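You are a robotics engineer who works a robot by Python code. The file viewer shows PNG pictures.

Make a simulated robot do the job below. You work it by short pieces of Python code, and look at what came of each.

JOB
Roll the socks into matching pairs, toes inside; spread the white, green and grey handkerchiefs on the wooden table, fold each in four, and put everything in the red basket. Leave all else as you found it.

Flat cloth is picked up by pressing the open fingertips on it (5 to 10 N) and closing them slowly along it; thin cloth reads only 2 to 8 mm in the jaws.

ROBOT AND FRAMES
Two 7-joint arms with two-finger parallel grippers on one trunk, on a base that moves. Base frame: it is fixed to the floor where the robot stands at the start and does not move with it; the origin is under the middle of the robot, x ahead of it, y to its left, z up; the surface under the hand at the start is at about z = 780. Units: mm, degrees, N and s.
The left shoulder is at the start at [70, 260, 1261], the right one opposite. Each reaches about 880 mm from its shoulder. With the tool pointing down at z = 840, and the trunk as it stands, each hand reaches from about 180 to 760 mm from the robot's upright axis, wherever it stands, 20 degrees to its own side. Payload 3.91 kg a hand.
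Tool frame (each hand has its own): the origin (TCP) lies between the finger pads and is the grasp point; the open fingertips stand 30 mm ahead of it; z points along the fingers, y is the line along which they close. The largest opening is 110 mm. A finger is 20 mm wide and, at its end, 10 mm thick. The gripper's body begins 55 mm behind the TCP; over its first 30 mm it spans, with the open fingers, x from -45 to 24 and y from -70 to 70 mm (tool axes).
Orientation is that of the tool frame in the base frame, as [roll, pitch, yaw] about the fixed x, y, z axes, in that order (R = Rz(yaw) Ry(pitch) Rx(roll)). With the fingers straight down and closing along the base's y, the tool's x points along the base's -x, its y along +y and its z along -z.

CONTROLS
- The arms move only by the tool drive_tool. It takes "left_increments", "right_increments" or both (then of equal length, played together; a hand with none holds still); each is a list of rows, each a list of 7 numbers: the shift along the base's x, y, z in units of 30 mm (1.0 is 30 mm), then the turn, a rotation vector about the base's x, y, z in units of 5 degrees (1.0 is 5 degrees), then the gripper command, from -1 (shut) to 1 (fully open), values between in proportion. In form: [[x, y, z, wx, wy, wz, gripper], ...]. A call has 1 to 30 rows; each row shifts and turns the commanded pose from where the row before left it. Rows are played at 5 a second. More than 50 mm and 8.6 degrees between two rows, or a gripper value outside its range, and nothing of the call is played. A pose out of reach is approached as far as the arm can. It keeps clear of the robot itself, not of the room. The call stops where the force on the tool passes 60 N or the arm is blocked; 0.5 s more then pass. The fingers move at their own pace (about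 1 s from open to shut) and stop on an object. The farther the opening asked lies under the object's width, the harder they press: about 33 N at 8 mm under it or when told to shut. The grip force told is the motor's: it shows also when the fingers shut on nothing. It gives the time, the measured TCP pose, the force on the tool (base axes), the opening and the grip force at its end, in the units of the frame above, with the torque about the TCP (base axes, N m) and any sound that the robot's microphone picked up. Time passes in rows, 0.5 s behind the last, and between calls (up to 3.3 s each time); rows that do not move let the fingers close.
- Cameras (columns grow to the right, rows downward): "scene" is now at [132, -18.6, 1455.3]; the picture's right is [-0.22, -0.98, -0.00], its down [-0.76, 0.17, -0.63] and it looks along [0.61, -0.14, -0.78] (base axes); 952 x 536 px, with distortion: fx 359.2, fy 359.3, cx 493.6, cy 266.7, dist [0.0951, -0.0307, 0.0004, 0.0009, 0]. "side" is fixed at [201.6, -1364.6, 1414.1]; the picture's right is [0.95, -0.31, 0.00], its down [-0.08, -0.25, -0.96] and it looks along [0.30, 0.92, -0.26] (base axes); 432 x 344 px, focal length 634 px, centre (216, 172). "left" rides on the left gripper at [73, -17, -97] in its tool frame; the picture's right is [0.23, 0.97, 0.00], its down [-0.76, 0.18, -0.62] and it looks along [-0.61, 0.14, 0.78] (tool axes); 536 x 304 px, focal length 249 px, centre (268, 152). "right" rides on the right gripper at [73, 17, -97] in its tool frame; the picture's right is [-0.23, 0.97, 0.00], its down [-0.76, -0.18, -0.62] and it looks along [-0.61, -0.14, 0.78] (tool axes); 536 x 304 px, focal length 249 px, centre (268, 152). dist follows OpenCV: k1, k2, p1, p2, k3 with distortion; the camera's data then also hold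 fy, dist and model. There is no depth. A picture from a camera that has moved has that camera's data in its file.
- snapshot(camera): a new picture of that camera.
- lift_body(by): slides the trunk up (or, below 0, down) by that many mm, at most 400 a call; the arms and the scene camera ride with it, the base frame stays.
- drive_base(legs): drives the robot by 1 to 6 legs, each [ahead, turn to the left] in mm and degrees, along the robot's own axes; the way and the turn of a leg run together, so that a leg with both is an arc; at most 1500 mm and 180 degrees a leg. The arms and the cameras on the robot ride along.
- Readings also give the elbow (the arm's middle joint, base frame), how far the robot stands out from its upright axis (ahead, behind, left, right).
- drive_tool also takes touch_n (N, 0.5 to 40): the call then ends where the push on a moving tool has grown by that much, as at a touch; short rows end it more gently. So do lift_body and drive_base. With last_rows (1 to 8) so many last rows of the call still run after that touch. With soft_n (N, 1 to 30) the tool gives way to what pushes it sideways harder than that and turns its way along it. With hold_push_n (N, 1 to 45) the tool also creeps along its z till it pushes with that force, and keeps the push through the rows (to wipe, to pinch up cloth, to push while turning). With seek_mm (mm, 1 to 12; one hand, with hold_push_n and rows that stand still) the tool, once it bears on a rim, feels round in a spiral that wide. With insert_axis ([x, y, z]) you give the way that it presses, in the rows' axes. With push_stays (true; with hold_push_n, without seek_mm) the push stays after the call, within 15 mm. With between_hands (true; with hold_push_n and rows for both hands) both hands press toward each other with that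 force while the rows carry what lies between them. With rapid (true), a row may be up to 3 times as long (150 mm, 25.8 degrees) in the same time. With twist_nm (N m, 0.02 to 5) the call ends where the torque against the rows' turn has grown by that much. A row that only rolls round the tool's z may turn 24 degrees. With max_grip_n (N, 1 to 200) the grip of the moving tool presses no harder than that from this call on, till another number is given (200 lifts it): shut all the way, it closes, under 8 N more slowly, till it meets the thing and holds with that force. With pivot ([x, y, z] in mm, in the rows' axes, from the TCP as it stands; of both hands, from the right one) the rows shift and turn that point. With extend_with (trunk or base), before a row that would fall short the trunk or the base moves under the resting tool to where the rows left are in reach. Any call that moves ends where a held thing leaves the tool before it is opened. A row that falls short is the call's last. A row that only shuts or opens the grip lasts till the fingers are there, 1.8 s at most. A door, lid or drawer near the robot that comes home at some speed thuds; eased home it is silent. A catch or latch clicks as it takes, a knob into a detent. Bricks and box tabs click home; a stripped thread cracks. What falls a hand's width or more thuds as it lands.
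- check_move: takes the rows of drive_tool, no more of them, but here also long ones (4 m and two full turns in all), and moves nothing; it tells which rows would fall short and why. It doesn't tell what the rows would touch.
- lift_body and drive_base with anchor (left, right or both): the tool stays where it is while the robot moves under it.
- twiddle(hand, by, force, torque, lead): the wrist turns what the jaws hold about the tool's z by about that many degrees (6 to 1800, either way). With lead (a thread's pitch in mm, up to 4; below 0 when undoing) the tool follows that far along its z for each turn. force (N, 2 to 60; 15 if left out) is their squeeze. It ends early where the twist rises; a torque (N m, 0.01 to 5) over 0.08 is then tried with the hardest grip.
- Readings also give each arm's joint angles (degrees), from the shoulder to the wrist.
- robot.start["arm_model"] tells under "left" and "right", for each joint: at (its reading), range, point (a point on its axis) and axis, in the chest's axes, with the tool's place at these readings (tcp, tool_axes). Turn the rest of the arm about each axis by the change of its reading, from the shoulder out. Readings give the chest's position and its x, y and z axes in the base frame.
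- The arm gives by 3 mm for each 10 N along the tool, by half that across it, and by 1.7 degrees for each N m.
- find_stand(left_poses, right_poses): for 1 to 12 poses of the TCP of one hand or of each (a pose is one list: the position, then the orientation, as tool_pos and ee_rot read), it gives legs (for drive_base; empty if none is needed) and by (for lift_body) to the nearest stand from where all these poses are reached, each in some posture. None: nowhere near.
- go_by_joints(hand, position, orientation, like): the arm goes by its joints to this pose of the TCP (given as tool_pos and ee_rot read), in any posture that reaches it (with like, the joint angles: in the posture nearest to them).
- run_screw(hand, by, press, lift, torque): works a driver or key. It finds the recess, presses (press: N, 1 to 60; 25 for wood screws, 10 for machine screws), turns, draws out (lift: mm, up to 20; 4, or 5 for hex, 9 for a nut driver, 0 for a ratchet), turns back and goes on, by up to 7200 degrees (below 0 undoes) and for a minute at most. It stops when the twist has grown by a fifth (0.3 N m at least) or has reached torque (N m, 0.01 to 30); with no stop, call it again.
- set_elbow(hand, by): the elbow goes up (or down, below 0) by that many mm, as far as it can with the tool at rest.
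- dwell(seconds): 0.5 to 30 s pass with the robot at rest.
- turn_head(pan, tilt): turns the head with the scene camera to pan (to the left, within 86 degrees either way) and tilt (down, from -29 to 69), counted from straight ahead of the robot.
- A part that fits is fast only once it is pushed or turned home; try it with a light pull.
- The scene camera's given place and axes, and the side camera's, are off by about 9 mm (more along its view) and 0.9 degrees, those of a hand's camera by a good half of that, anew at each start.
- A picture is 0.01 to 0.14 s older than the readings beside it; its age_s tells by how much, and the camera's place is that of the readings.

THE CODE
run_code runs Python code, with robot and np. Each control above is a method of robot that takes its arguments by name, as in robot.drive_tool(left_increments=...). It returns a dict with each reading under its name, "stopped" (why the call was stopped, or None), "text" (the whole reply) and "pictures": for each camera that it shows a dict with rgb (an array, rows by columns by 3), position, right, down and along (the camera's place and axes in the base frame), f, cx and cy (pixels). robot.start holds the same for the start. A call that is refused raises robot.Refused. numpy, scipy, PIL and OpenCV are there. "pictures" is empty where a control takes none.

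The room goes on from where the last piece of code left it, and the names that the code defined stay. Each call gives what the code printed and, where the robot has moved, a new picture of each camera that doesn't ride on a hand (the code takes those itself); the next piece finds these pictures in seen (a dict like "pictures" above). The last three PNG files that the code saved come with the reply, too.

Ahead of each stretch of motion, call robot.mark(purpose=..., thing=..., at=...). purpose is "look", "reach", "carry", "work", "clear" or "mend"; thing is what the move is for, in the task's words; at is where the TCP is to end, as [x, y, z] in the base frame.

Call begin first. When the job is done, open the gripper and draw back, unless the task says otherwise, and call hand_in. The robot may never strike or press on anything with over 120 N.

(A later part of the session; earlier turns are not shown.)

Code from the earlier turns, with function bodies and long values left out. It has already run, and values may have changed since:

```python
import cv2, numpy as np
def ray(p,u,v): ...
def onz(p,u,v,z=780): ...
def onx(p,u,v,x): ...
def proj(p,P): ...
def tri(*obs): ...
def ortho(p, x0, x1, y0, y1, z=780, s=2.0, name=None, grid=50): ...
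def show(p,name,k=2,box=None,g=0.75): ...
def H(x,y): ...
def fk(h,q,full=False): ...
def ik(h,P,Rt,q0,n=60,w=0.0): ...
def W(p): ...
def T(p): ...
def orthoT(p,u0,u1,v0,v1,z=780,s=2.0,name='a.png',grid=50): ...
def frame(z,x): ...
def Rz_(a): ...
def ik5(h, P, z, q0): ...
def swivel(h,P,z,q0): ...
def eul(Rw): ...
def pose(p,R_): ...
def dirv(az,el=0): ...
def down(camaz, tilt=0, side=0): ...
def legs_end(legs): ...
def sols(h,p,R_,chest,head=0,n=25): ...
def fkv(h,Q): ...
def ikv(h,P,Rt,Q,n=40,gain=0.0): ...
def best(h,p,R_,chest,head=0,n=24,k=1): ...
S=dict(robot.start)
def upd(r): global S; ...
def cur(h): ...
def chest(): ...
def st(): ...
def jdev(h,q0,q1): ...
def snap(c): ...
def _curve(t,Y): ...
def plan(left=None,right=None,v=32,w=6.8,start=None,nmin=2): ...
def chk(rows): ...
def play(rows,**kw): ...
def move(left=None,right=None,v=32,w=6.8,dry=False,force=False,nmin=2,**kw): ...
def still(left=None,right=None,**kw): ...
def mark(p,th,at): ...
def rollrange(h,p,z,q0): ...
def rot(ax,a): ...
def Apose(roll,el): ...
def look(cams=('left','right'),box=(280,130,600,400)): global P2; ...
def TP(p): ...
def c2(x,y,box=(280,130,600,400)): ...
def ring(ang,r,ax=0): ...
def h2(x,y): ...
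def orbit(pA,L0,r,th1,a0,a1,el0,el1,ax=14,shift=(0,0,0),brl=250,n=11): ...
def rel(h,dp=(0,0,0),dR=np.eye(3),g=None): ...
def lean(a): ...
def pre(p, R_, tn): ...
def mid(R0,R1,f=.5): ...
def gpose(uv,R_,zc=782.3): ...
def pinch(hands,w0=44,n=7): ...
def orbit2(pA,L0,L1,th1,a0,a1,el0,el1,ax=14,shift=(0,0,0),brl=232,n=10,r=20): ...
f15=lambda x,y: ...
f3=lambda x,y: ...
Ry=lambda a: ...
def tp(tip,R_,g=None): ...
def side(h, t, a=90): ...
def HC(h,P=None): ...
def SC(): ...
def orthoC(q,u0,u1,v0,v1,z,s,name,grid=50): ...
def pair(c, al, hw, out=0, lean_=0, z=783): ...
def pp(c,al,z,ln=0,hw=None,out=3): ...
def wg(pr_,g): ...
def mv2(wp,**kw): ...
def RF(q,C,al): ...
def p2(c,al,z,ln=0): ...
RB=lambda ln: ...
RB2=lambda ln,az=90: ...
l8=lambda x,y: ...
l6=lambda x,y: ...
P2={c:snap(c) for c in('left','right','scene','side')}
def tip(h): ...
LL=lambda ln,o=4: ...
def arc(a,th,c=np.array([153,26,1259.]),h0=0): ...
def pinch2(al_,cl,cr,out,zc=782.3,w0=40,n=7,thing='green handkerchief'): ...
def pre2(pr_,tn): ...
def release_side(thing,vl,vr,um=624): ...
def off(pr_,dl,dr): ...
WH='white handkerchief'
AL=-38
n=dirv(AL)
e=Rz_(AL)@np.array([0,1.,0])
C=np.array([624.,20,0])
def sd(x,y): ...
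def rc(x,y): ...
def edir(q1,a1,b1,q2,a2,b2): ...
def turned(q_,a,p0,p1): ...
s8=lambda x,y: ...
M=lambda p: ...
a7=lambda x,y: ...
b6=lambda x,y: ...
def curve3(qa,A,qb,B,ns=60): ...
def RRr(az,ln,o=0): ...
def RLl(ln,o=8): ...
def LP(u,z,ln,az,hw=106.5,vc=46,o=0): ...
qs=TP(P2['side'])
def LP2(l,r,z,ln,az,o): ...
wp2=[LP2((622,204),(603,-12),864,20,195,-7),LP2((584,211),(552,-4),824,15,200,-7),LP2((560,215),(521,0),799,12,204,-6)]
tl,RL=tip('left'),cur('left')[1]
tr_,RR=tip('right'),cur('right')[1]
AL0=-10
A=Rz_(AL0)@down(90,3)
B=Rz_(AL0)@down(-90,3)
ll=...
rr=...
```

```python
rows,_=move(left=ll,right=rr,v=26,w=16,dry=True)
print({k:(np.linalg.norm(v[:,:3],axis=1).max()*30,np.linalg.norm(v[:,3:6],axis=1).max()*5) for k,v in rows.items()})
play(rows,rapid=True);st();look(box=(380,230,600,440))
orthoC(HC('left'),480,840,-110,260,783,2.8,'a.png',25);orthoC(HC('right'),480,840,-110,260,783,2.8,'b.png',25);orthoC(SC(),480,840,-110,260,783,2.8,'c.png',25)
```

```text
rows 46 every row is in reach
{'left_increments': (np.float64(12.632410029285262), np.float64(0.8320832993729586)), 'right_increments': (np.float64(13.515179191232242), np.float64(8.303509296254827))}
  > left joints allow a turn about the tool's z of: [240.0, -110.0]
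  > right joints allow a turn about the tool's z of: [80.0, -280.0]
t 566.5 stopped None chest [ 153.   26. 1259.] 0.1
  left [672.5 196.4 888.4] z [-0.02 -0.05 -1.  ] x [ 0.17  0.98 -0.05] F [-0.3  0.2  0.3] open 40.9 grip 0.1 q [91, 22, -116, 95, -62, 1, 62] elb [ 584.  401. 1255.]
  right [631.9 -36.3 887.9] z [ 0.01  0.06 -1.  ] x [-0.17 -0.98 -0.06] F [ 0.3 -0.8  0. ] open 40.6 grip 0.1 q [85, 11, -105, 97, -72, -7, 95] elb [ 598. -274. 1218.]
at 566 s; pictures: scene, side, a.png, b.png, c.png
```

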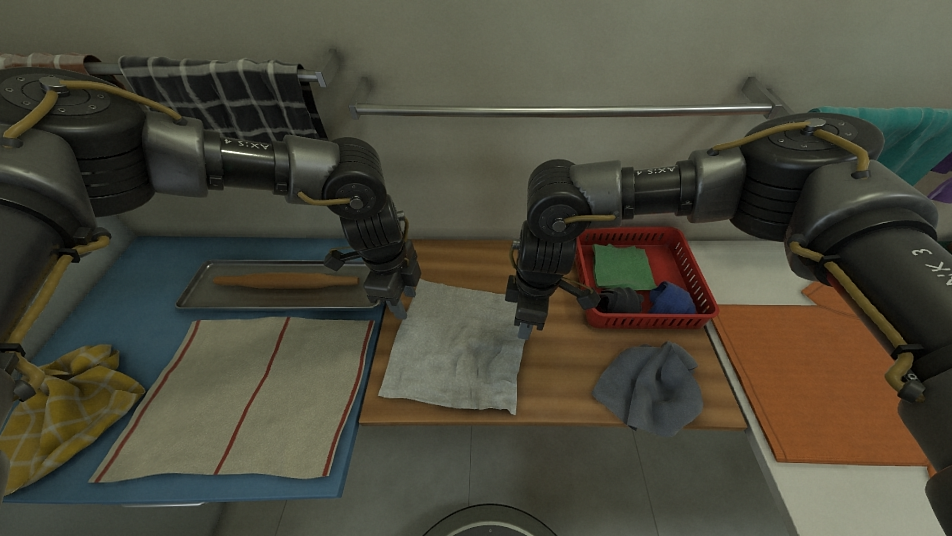

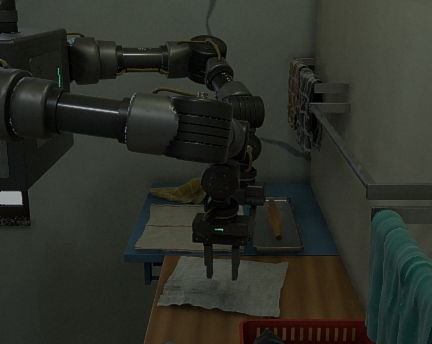

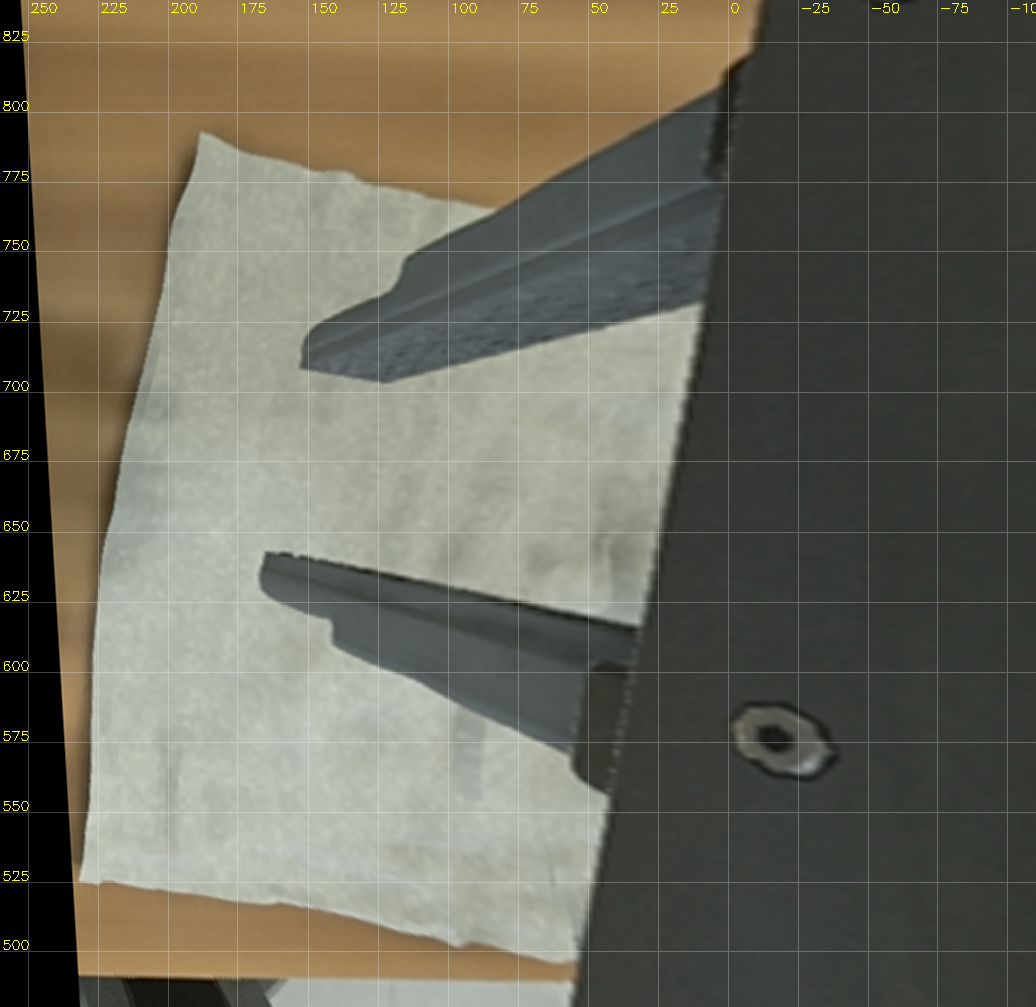

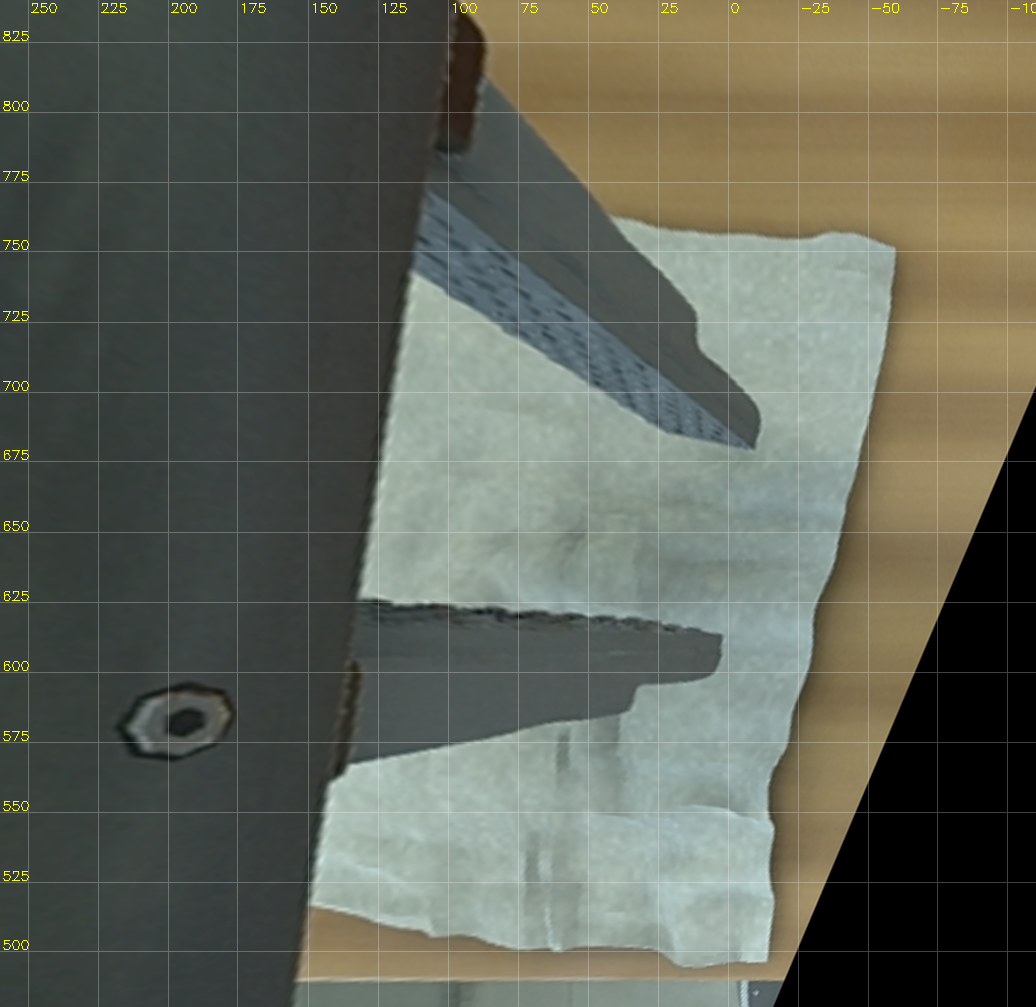

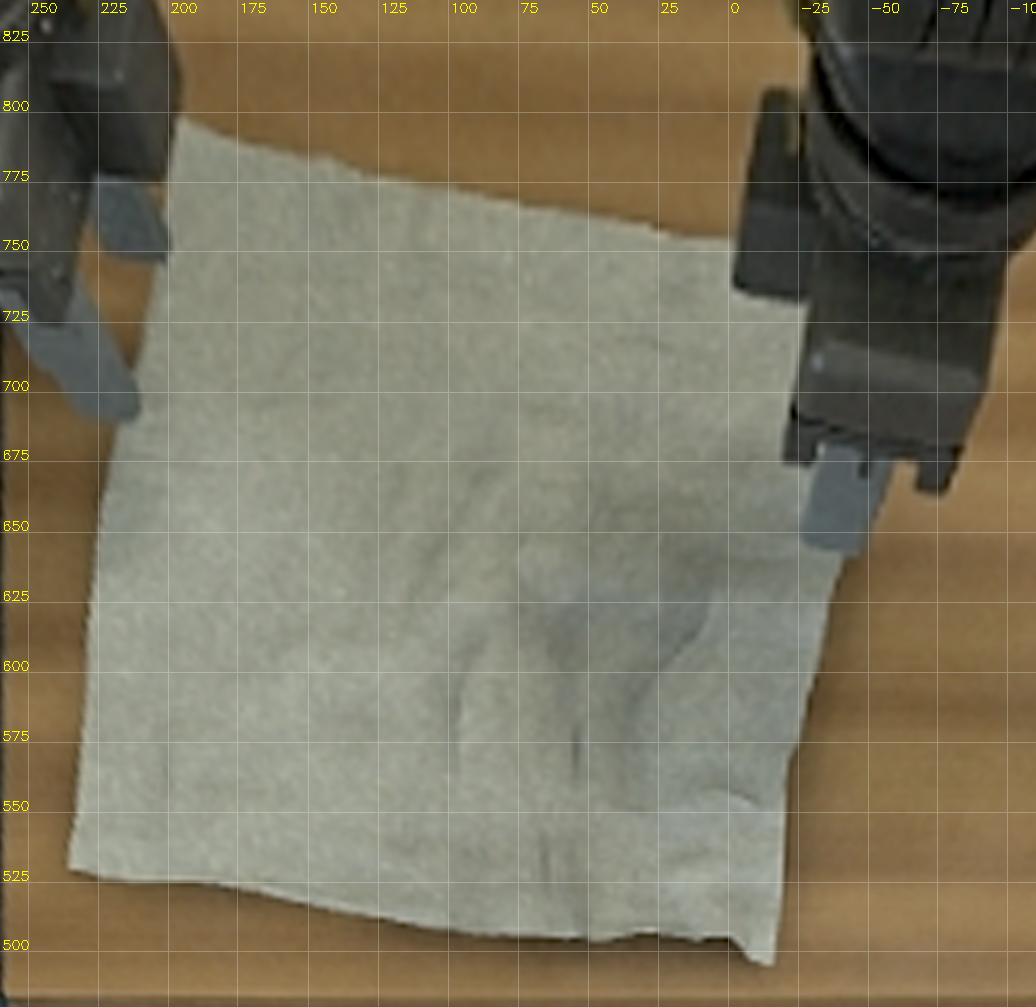

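```python
pinch2(-8.5,(657.5,203.5),(625,-15.5),3,thing=WH)
tl,tr_=tip('left'),tip('right');c=((tl+tr_)/2)[:2];hw0=np.linalg.norm(tl-tr_)/2;print(tl,tr_,hw0)
hw1=hw0+3
if 1<S['left_opening']<3.2 and 1<S['right_opening']<3.2:
    mark('work',WH,C+70*n+[0,0,950])
    mv2([pp(c,-8.5,814,0,hw0+1),pp(c+[3,-8],-11,878,2),pp((660,45),-25,918,8),pp(C+70*n,AL,925,14)],v=22)
    st()
look(box=(380,200,620,400))
```

```text
> left joints allow a turn about the tool's z of: [240.0, -120.0]
  > right joints allow a turn about the tool's z of: [90.0, -280.0]
  > left joints allow a turn about the tool's z of: [240.0, -120.0]
  > right joints allow a turn about the tool's z of: [90.0, -280.0]
t 575.6 stopped None chest [ 151.   26. 1258.] 0.1
  left [657.4 204.8 812. ] z [ 0.   -0.05 -1.  ] x [ 0.15  0.99 -0.05] F [-0.4 -0.7  6. ] open 2.8 grip 4.4 q [83, 22, -119, 91, -56, -6, 60] elb [ 580.  400. 1201.]
  right [623.8 -16.1 811.4] z [ 0.01  0.05 -1.  ] x [-0.15 -0.99 -0.05] F [-1.5 -1.1  8.2] open 2.2 grip 6.1 q [77, 6, -108, 87, -67, -12, 89] elb [ 591. -244. 1162.]
[657.43633361 203.30335562 782.03695682] [624.12764501 -14.64099147 781.43846492] 110.23788522277562
  > left joints allow a turn about the tool's z of: [220.0, -150.0]
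  > right joints allow a turn about the tool's z of: [20.0, -320.0]
t 578.5 stopped None chest [ 153.   26. 1259.] 0.1
  left [744.8  71.5 950.8] z [ 0.16 -0.19 -0.97] x [ 0.63  0.78 -0.05] F [-0.4  0.1  0.4] open 1.9 grip 33.3 q [97, 9, -114, 83, -55, 3, 38] elb [ 599.  317. 1290.]
  right [ 603.5 -109.4  951.4] z [ 0.22 -0.11 -0.97] x [-0.6  -0.8  -0.05] F [ 0.4  0.  -0.2] open 2.2 grip 6.3 q [102, 11, -118, 121, -72, -13, 145] elb [ 595. -280. 1321.]
at 579 s; pictures: scene, side, a.png, b.png, c.png
```

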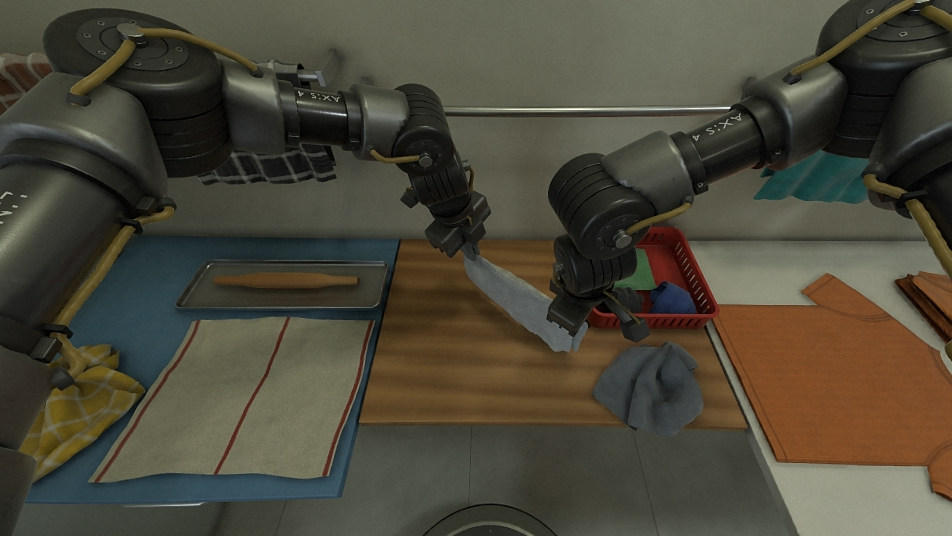

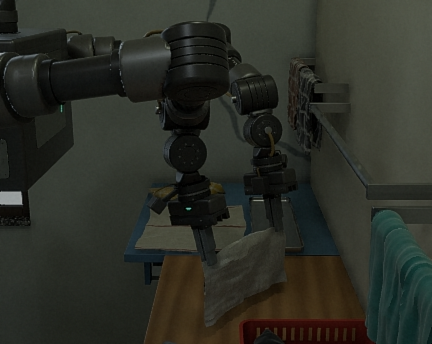

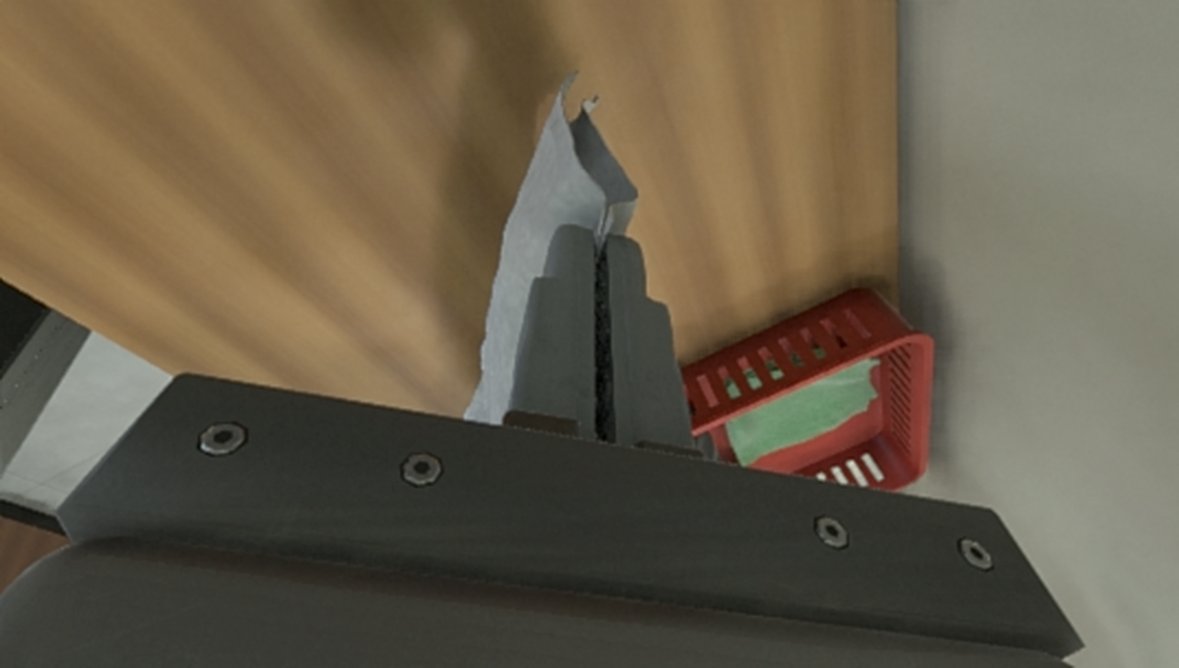

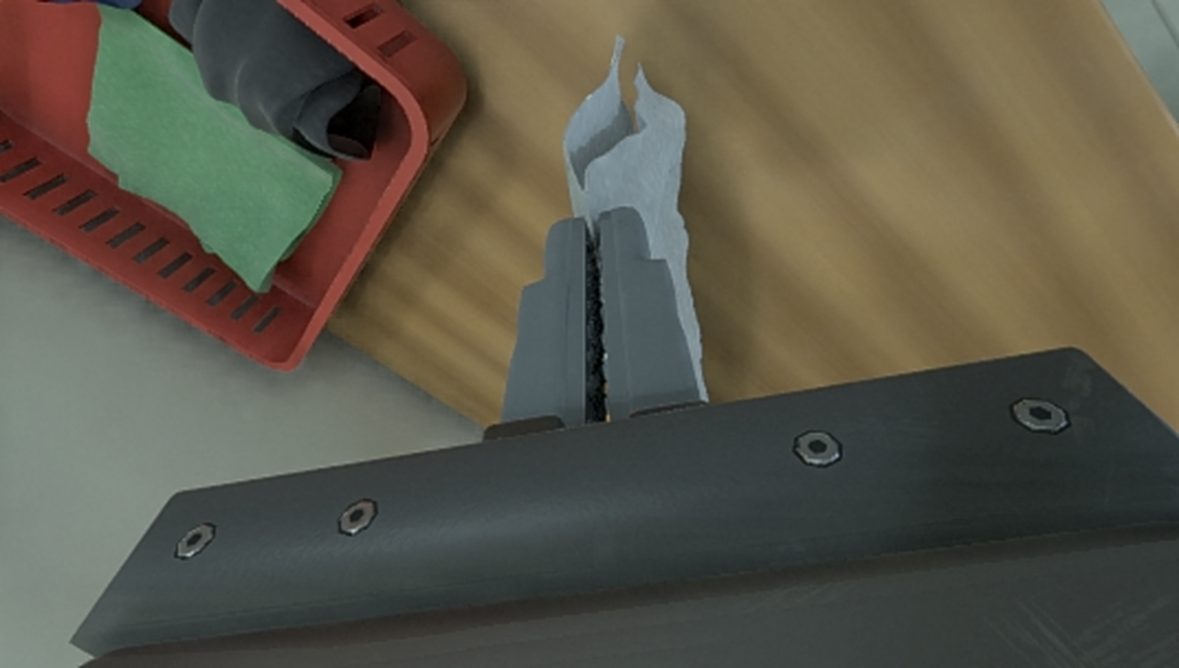

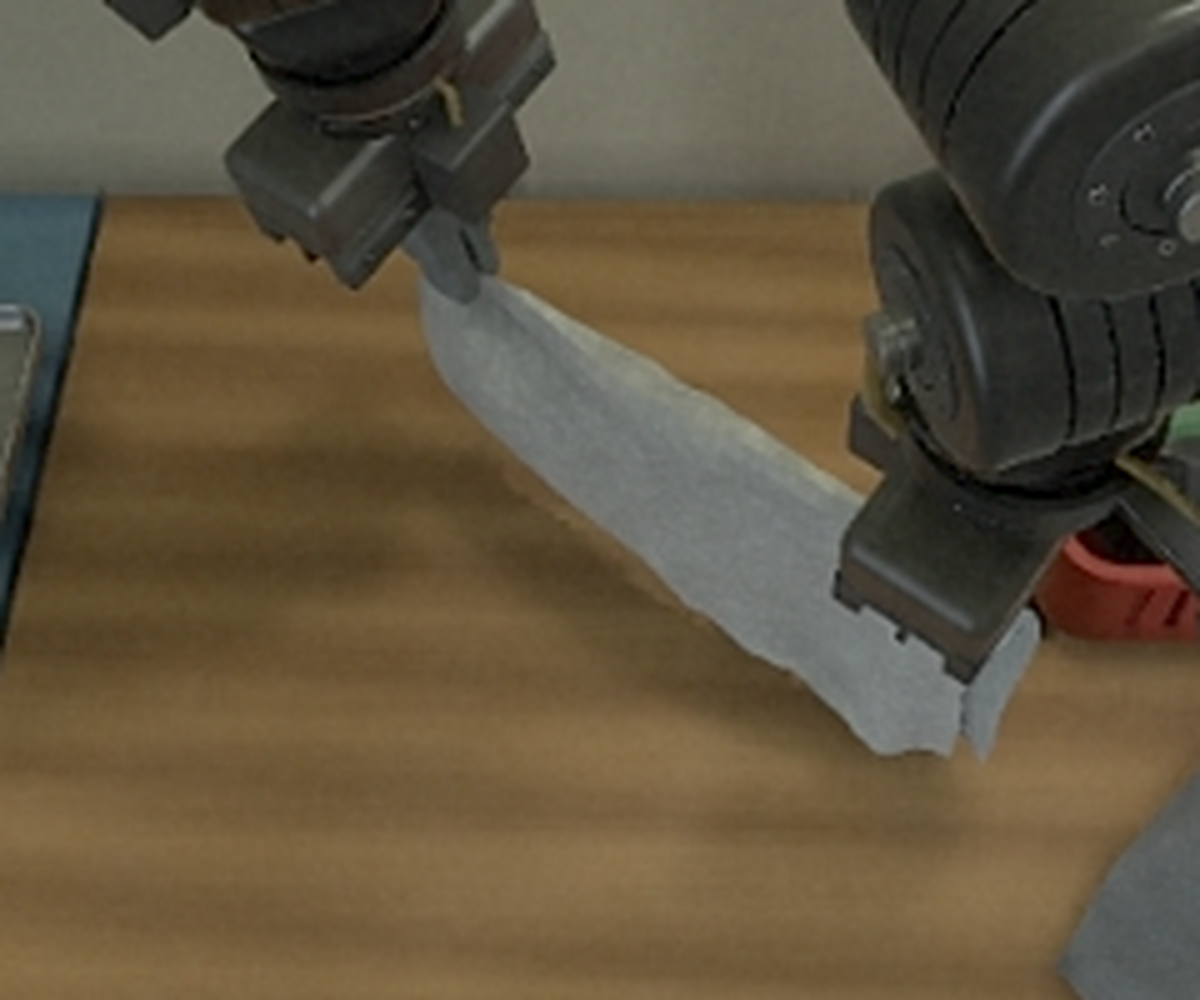

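```python
mark('work',WH,C-54*n+[0,0,823])
mv2([pp(C+66*n,AL,903,14),pp(C+52*n,AL,891,13),pp(C+22*n,AL,869,11),pp(C-22*n,AL,826,9),pp(C-52*n,AL,793,7)],v=15)
st();look(box=None);show(P2['side'],'c.png',8,(140,245,300,340))
```

```text
> left joints allow a turn about the tool's z of: [220.0, -140.0]
  > right joints allow a turn about the tool's z of: [20.0, -330.0]
t 581.4 stopped None chest [ 152.   26. 1258.] 0.1
  left [650.2 145.8 822.9] z [ 0.06 -0.12 -0.99] x [ 0.62  0.78 -0.06] F [-0.3 -0.3  0.7] open 1.9 grip 32.8 q [85, 17, -120, 95, -51, -10, 38] elb [ 589.  371. 1211.]
  right [508.7 -35.7 822.9] z [ 0.13 -0.03 -0.99] x [-0.61 -0.79 -0.05] F [0.2 0.1 0.2] open 2.2 grip 6.3 q [82, -1, -122, 115, -69, -26, 154] elb [ 595. -198. 1193.]
at 581 s; pictures: scene, side, a.png, b.png, c.png
```

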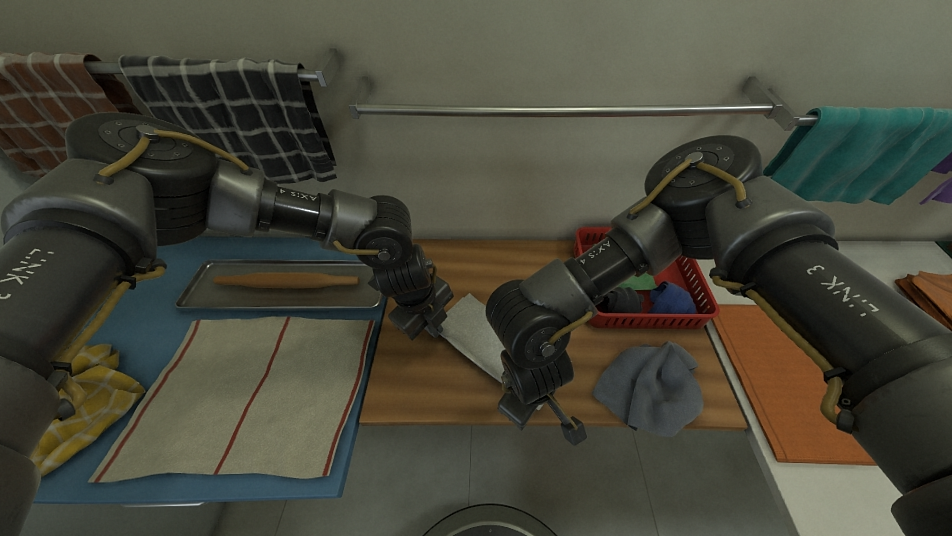

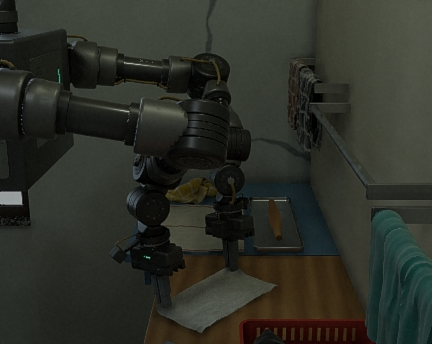

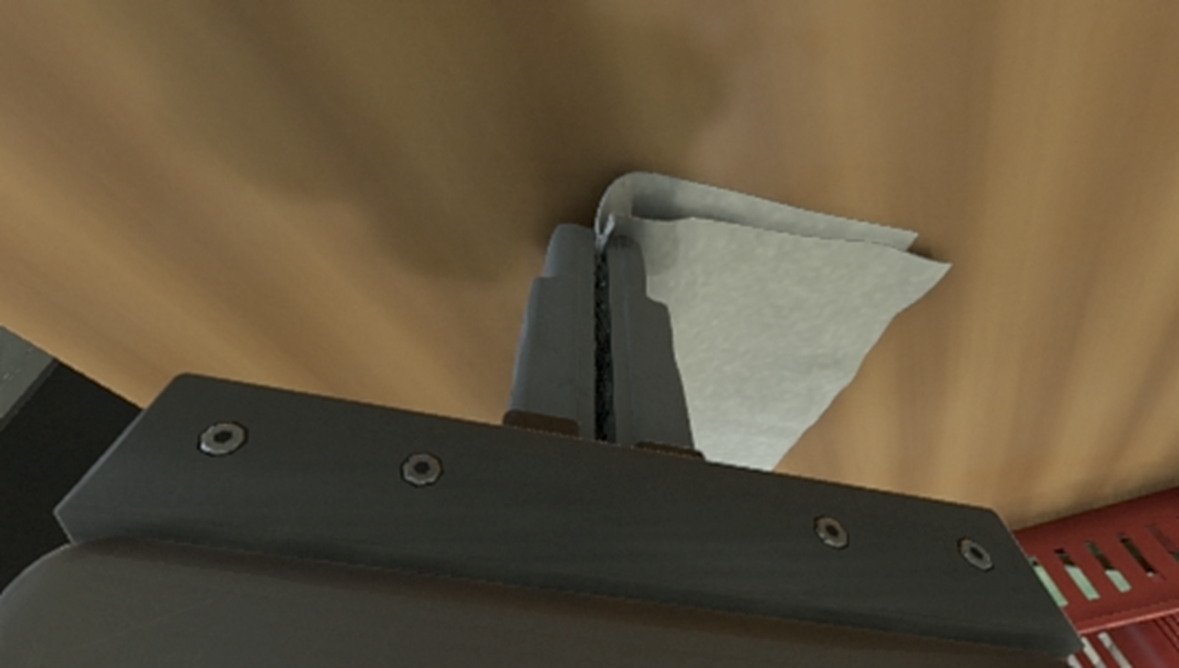

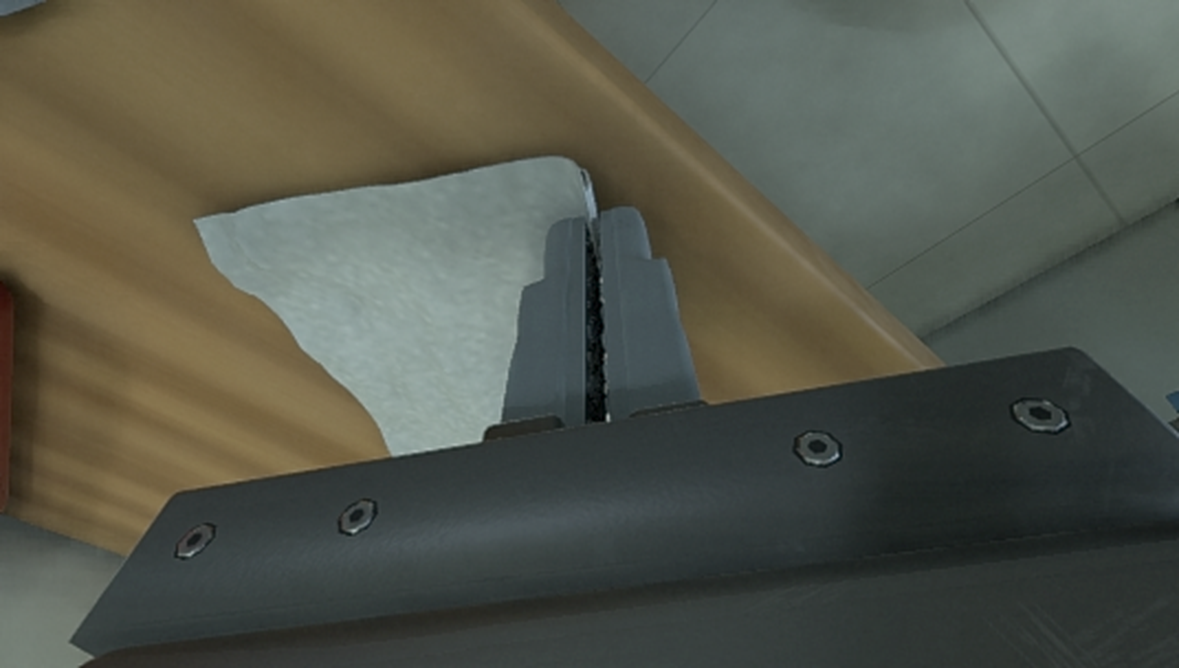

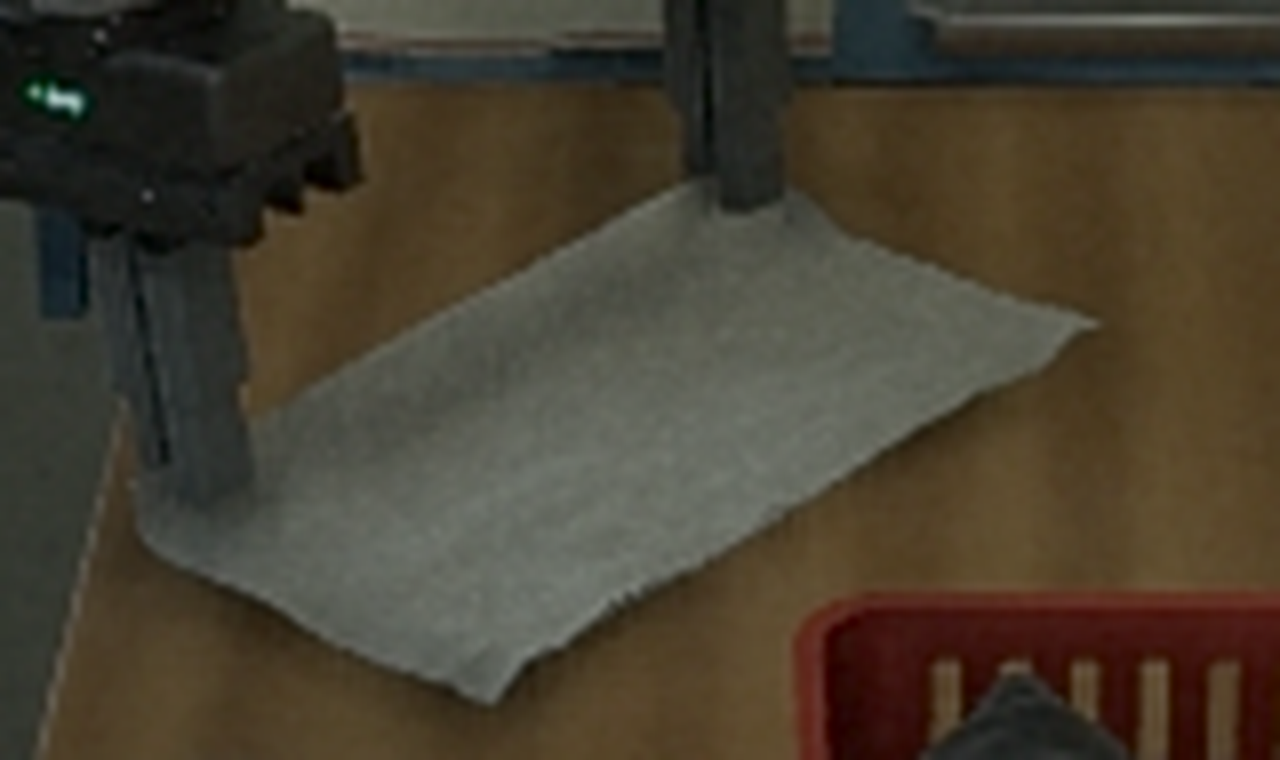

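```python
mark('clear',WH,C-80*n+[0,0,842])
mv2([wg(pp(C-56*n,AL,792,7),12),wg(pp(C-65*n,AL,793,6),28),wg(pp(C-82*n,AL,808,3),34)],v=8)
mark('reach',WH,C-56*n+[0,0,888])
mv2([wg(pp(C-70*n,AL+8,845,1,110,4),40),wg(pp(C-30*n,AL+48,865,0,85,9),50),wg(pp(C,AL+90,858,0,56,12),56)],v=26,w=7.5)
st();look(box=(380,200,620,400))
orthoC(RF(HC('left'),C,AL),-100,100,-160,160,786,3.2,'a.png',25);orthoC(RF(HC('right'),C,AL),-100,100,-160,160,786,3.2,'b.png',25);show(P2['side'],'c.png',8,(140,245,300,340))
```

```text
> left joints allow a turn about the tool's z of: [220.0, -140.0]
  > right joints allow a turn about the tool's z of: [10.0, -330.0]
  > left joints allow a turn about the tool's z of: [330.0, -20.0]
  > right joints allow a turn about the tool's z of: [160.0, -210.0]
t 586.5 stopped None chest [ 153.   26. 1258.] 0.1
  left [575.4  57.4 888.1] z [ 0.16 -0.13 -0.98] x [-0.77  0.6  -0.21] F [-0.4  0.1  0.3] open 54.2 grip 0.1 q [85, 7, -108, 112, -69, -22, 155] elb [ 599.  306. 1217.]
  right [672.8 -18.2 888.1] z [-0.16  0.13 -0.98] x [ 0.77 -0.6  -0.2 ] F [ 0.2 -0.5 -0.5] open 56.4 grip 0.1 q [95, 3, -125, 81, -51, 20, 29] elb [ 602. -229. 1271.]
at 587 s; pictures: scene, side, a.png, b.png, c.png
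```

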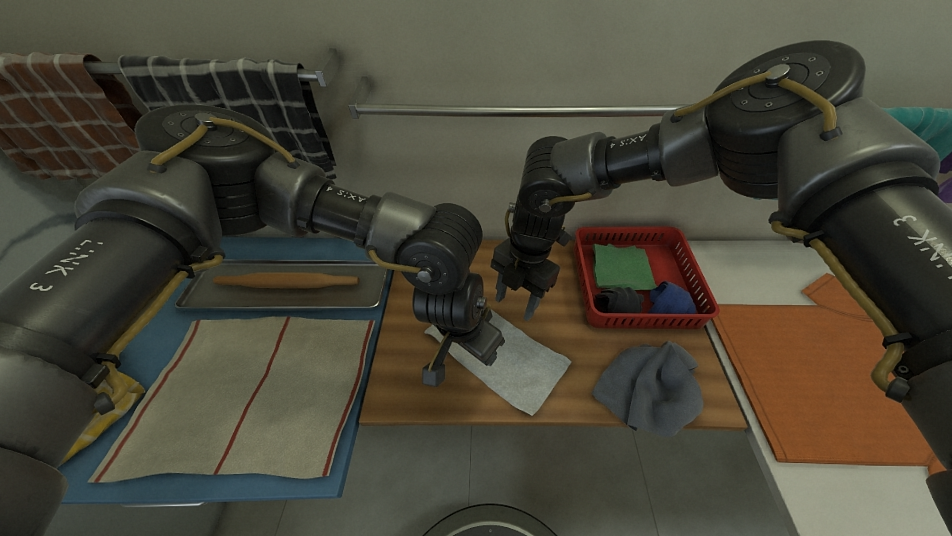

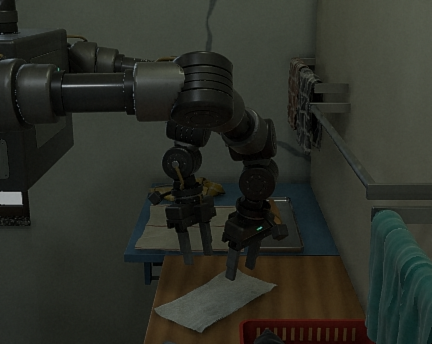

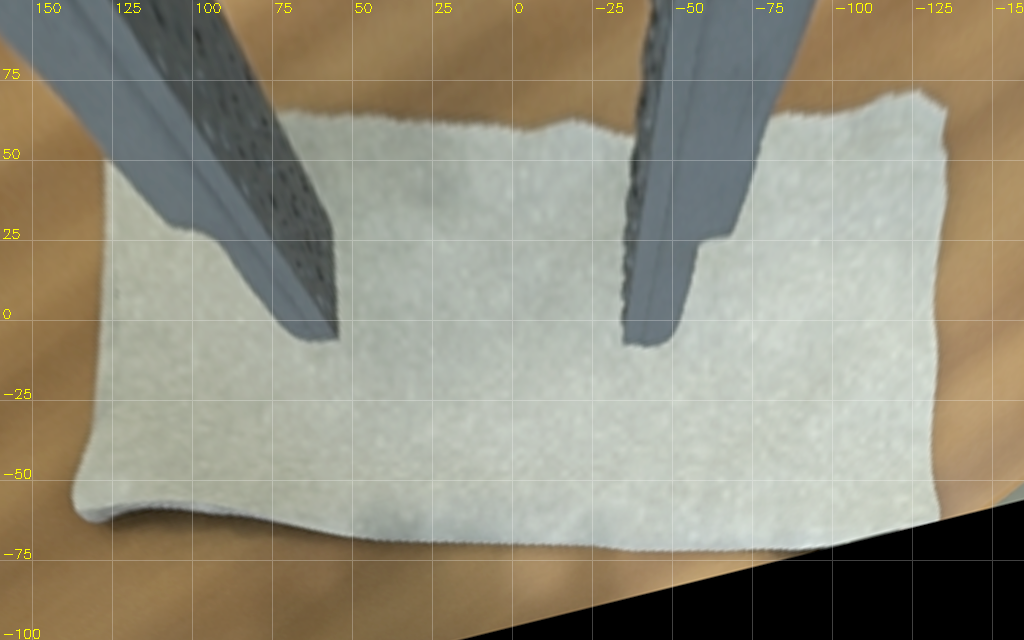

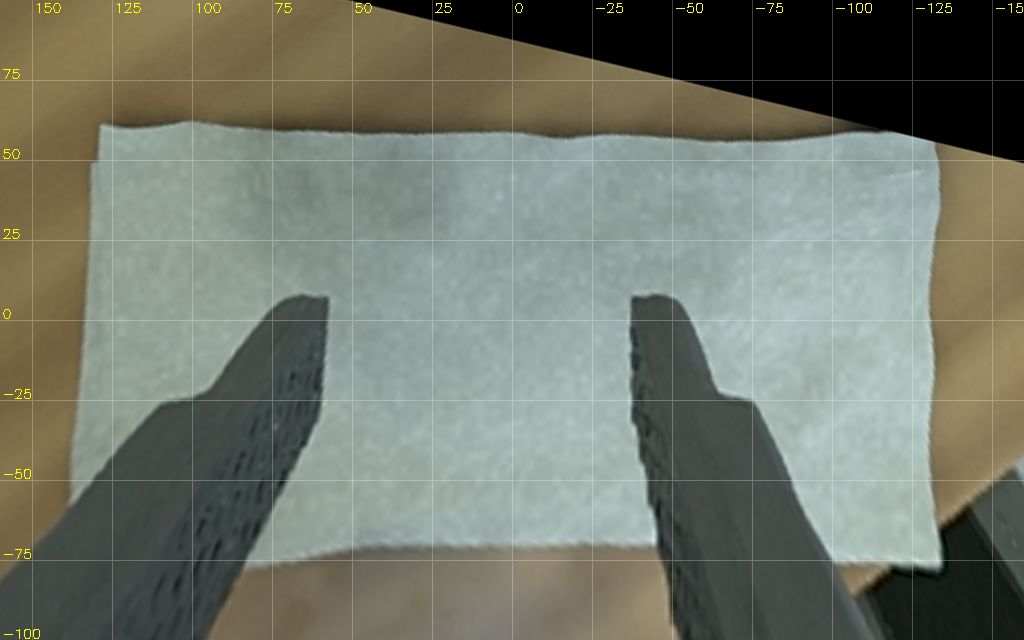

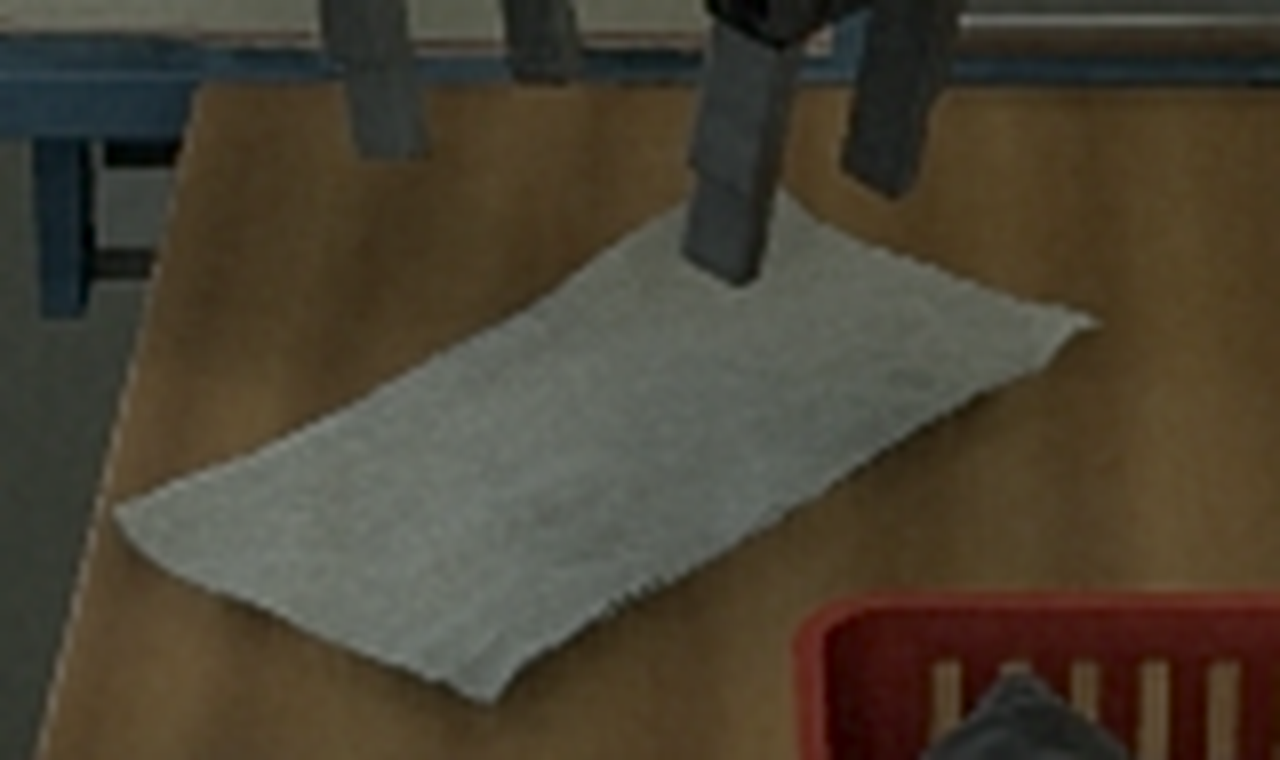

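```python
cl=(C-50*n+6*e)[:2];cr=(C+32*n+4*e)[:2];OUT=13
pinch2(AL+90,cl,cr,OUT,785,55,9,thing=WH)
tl,tr_=tip('left'),tip('right');cm=((tl+tr_)/2)[:2];print(tl,tr_,np.linalg.norm(tl-tr_)/2,np.degrees(np.arctan2(*(tl-tr_)[[1,0]]))-90)
look(box=(400,260,600,430))
```

```text
> left joints allow a turn about the tool's z of: [330.0, -30.0]
  > right joints allow a turn about the tool's z of: [170.0, -210.0]
  > left joints allow a turn about the tool's z of: [330.0, -30.0]
  > right joints allow a turn about the tool's z of: [170.0, -210.0]
t 596.7 stopped None chest [ 151.   26. 1259.] 0.1
  left [584.1  57.7 813. ] z [ 0.18 -0.14 -0.97] x [-0.77  0.59 -0.23] F [-0.  -0.9  9.4] open 3.7 grip 3.4 q [76, 8, -112, 103, -60, -29, 143] elb [ 587.  311. 1159.]
  right [654.9   1.4 813. ] z [-0.17  0.14 -0.97] x [ 0.77 -0.6  -0.22] F [-0.4  1.1  8.2] open 3.7 grip 4.3 q [85, 0, -126, 74, -48, 16, 27] elb [ 598. -206. 1209.]
[589.61474572  53.35072754 783.82894682] [649.71922186   5.7231058  783.76929875] 38.34364993938207 51.60620600483048
at 597 s; pictures: scene, side, a.png, b.png, c.png
```

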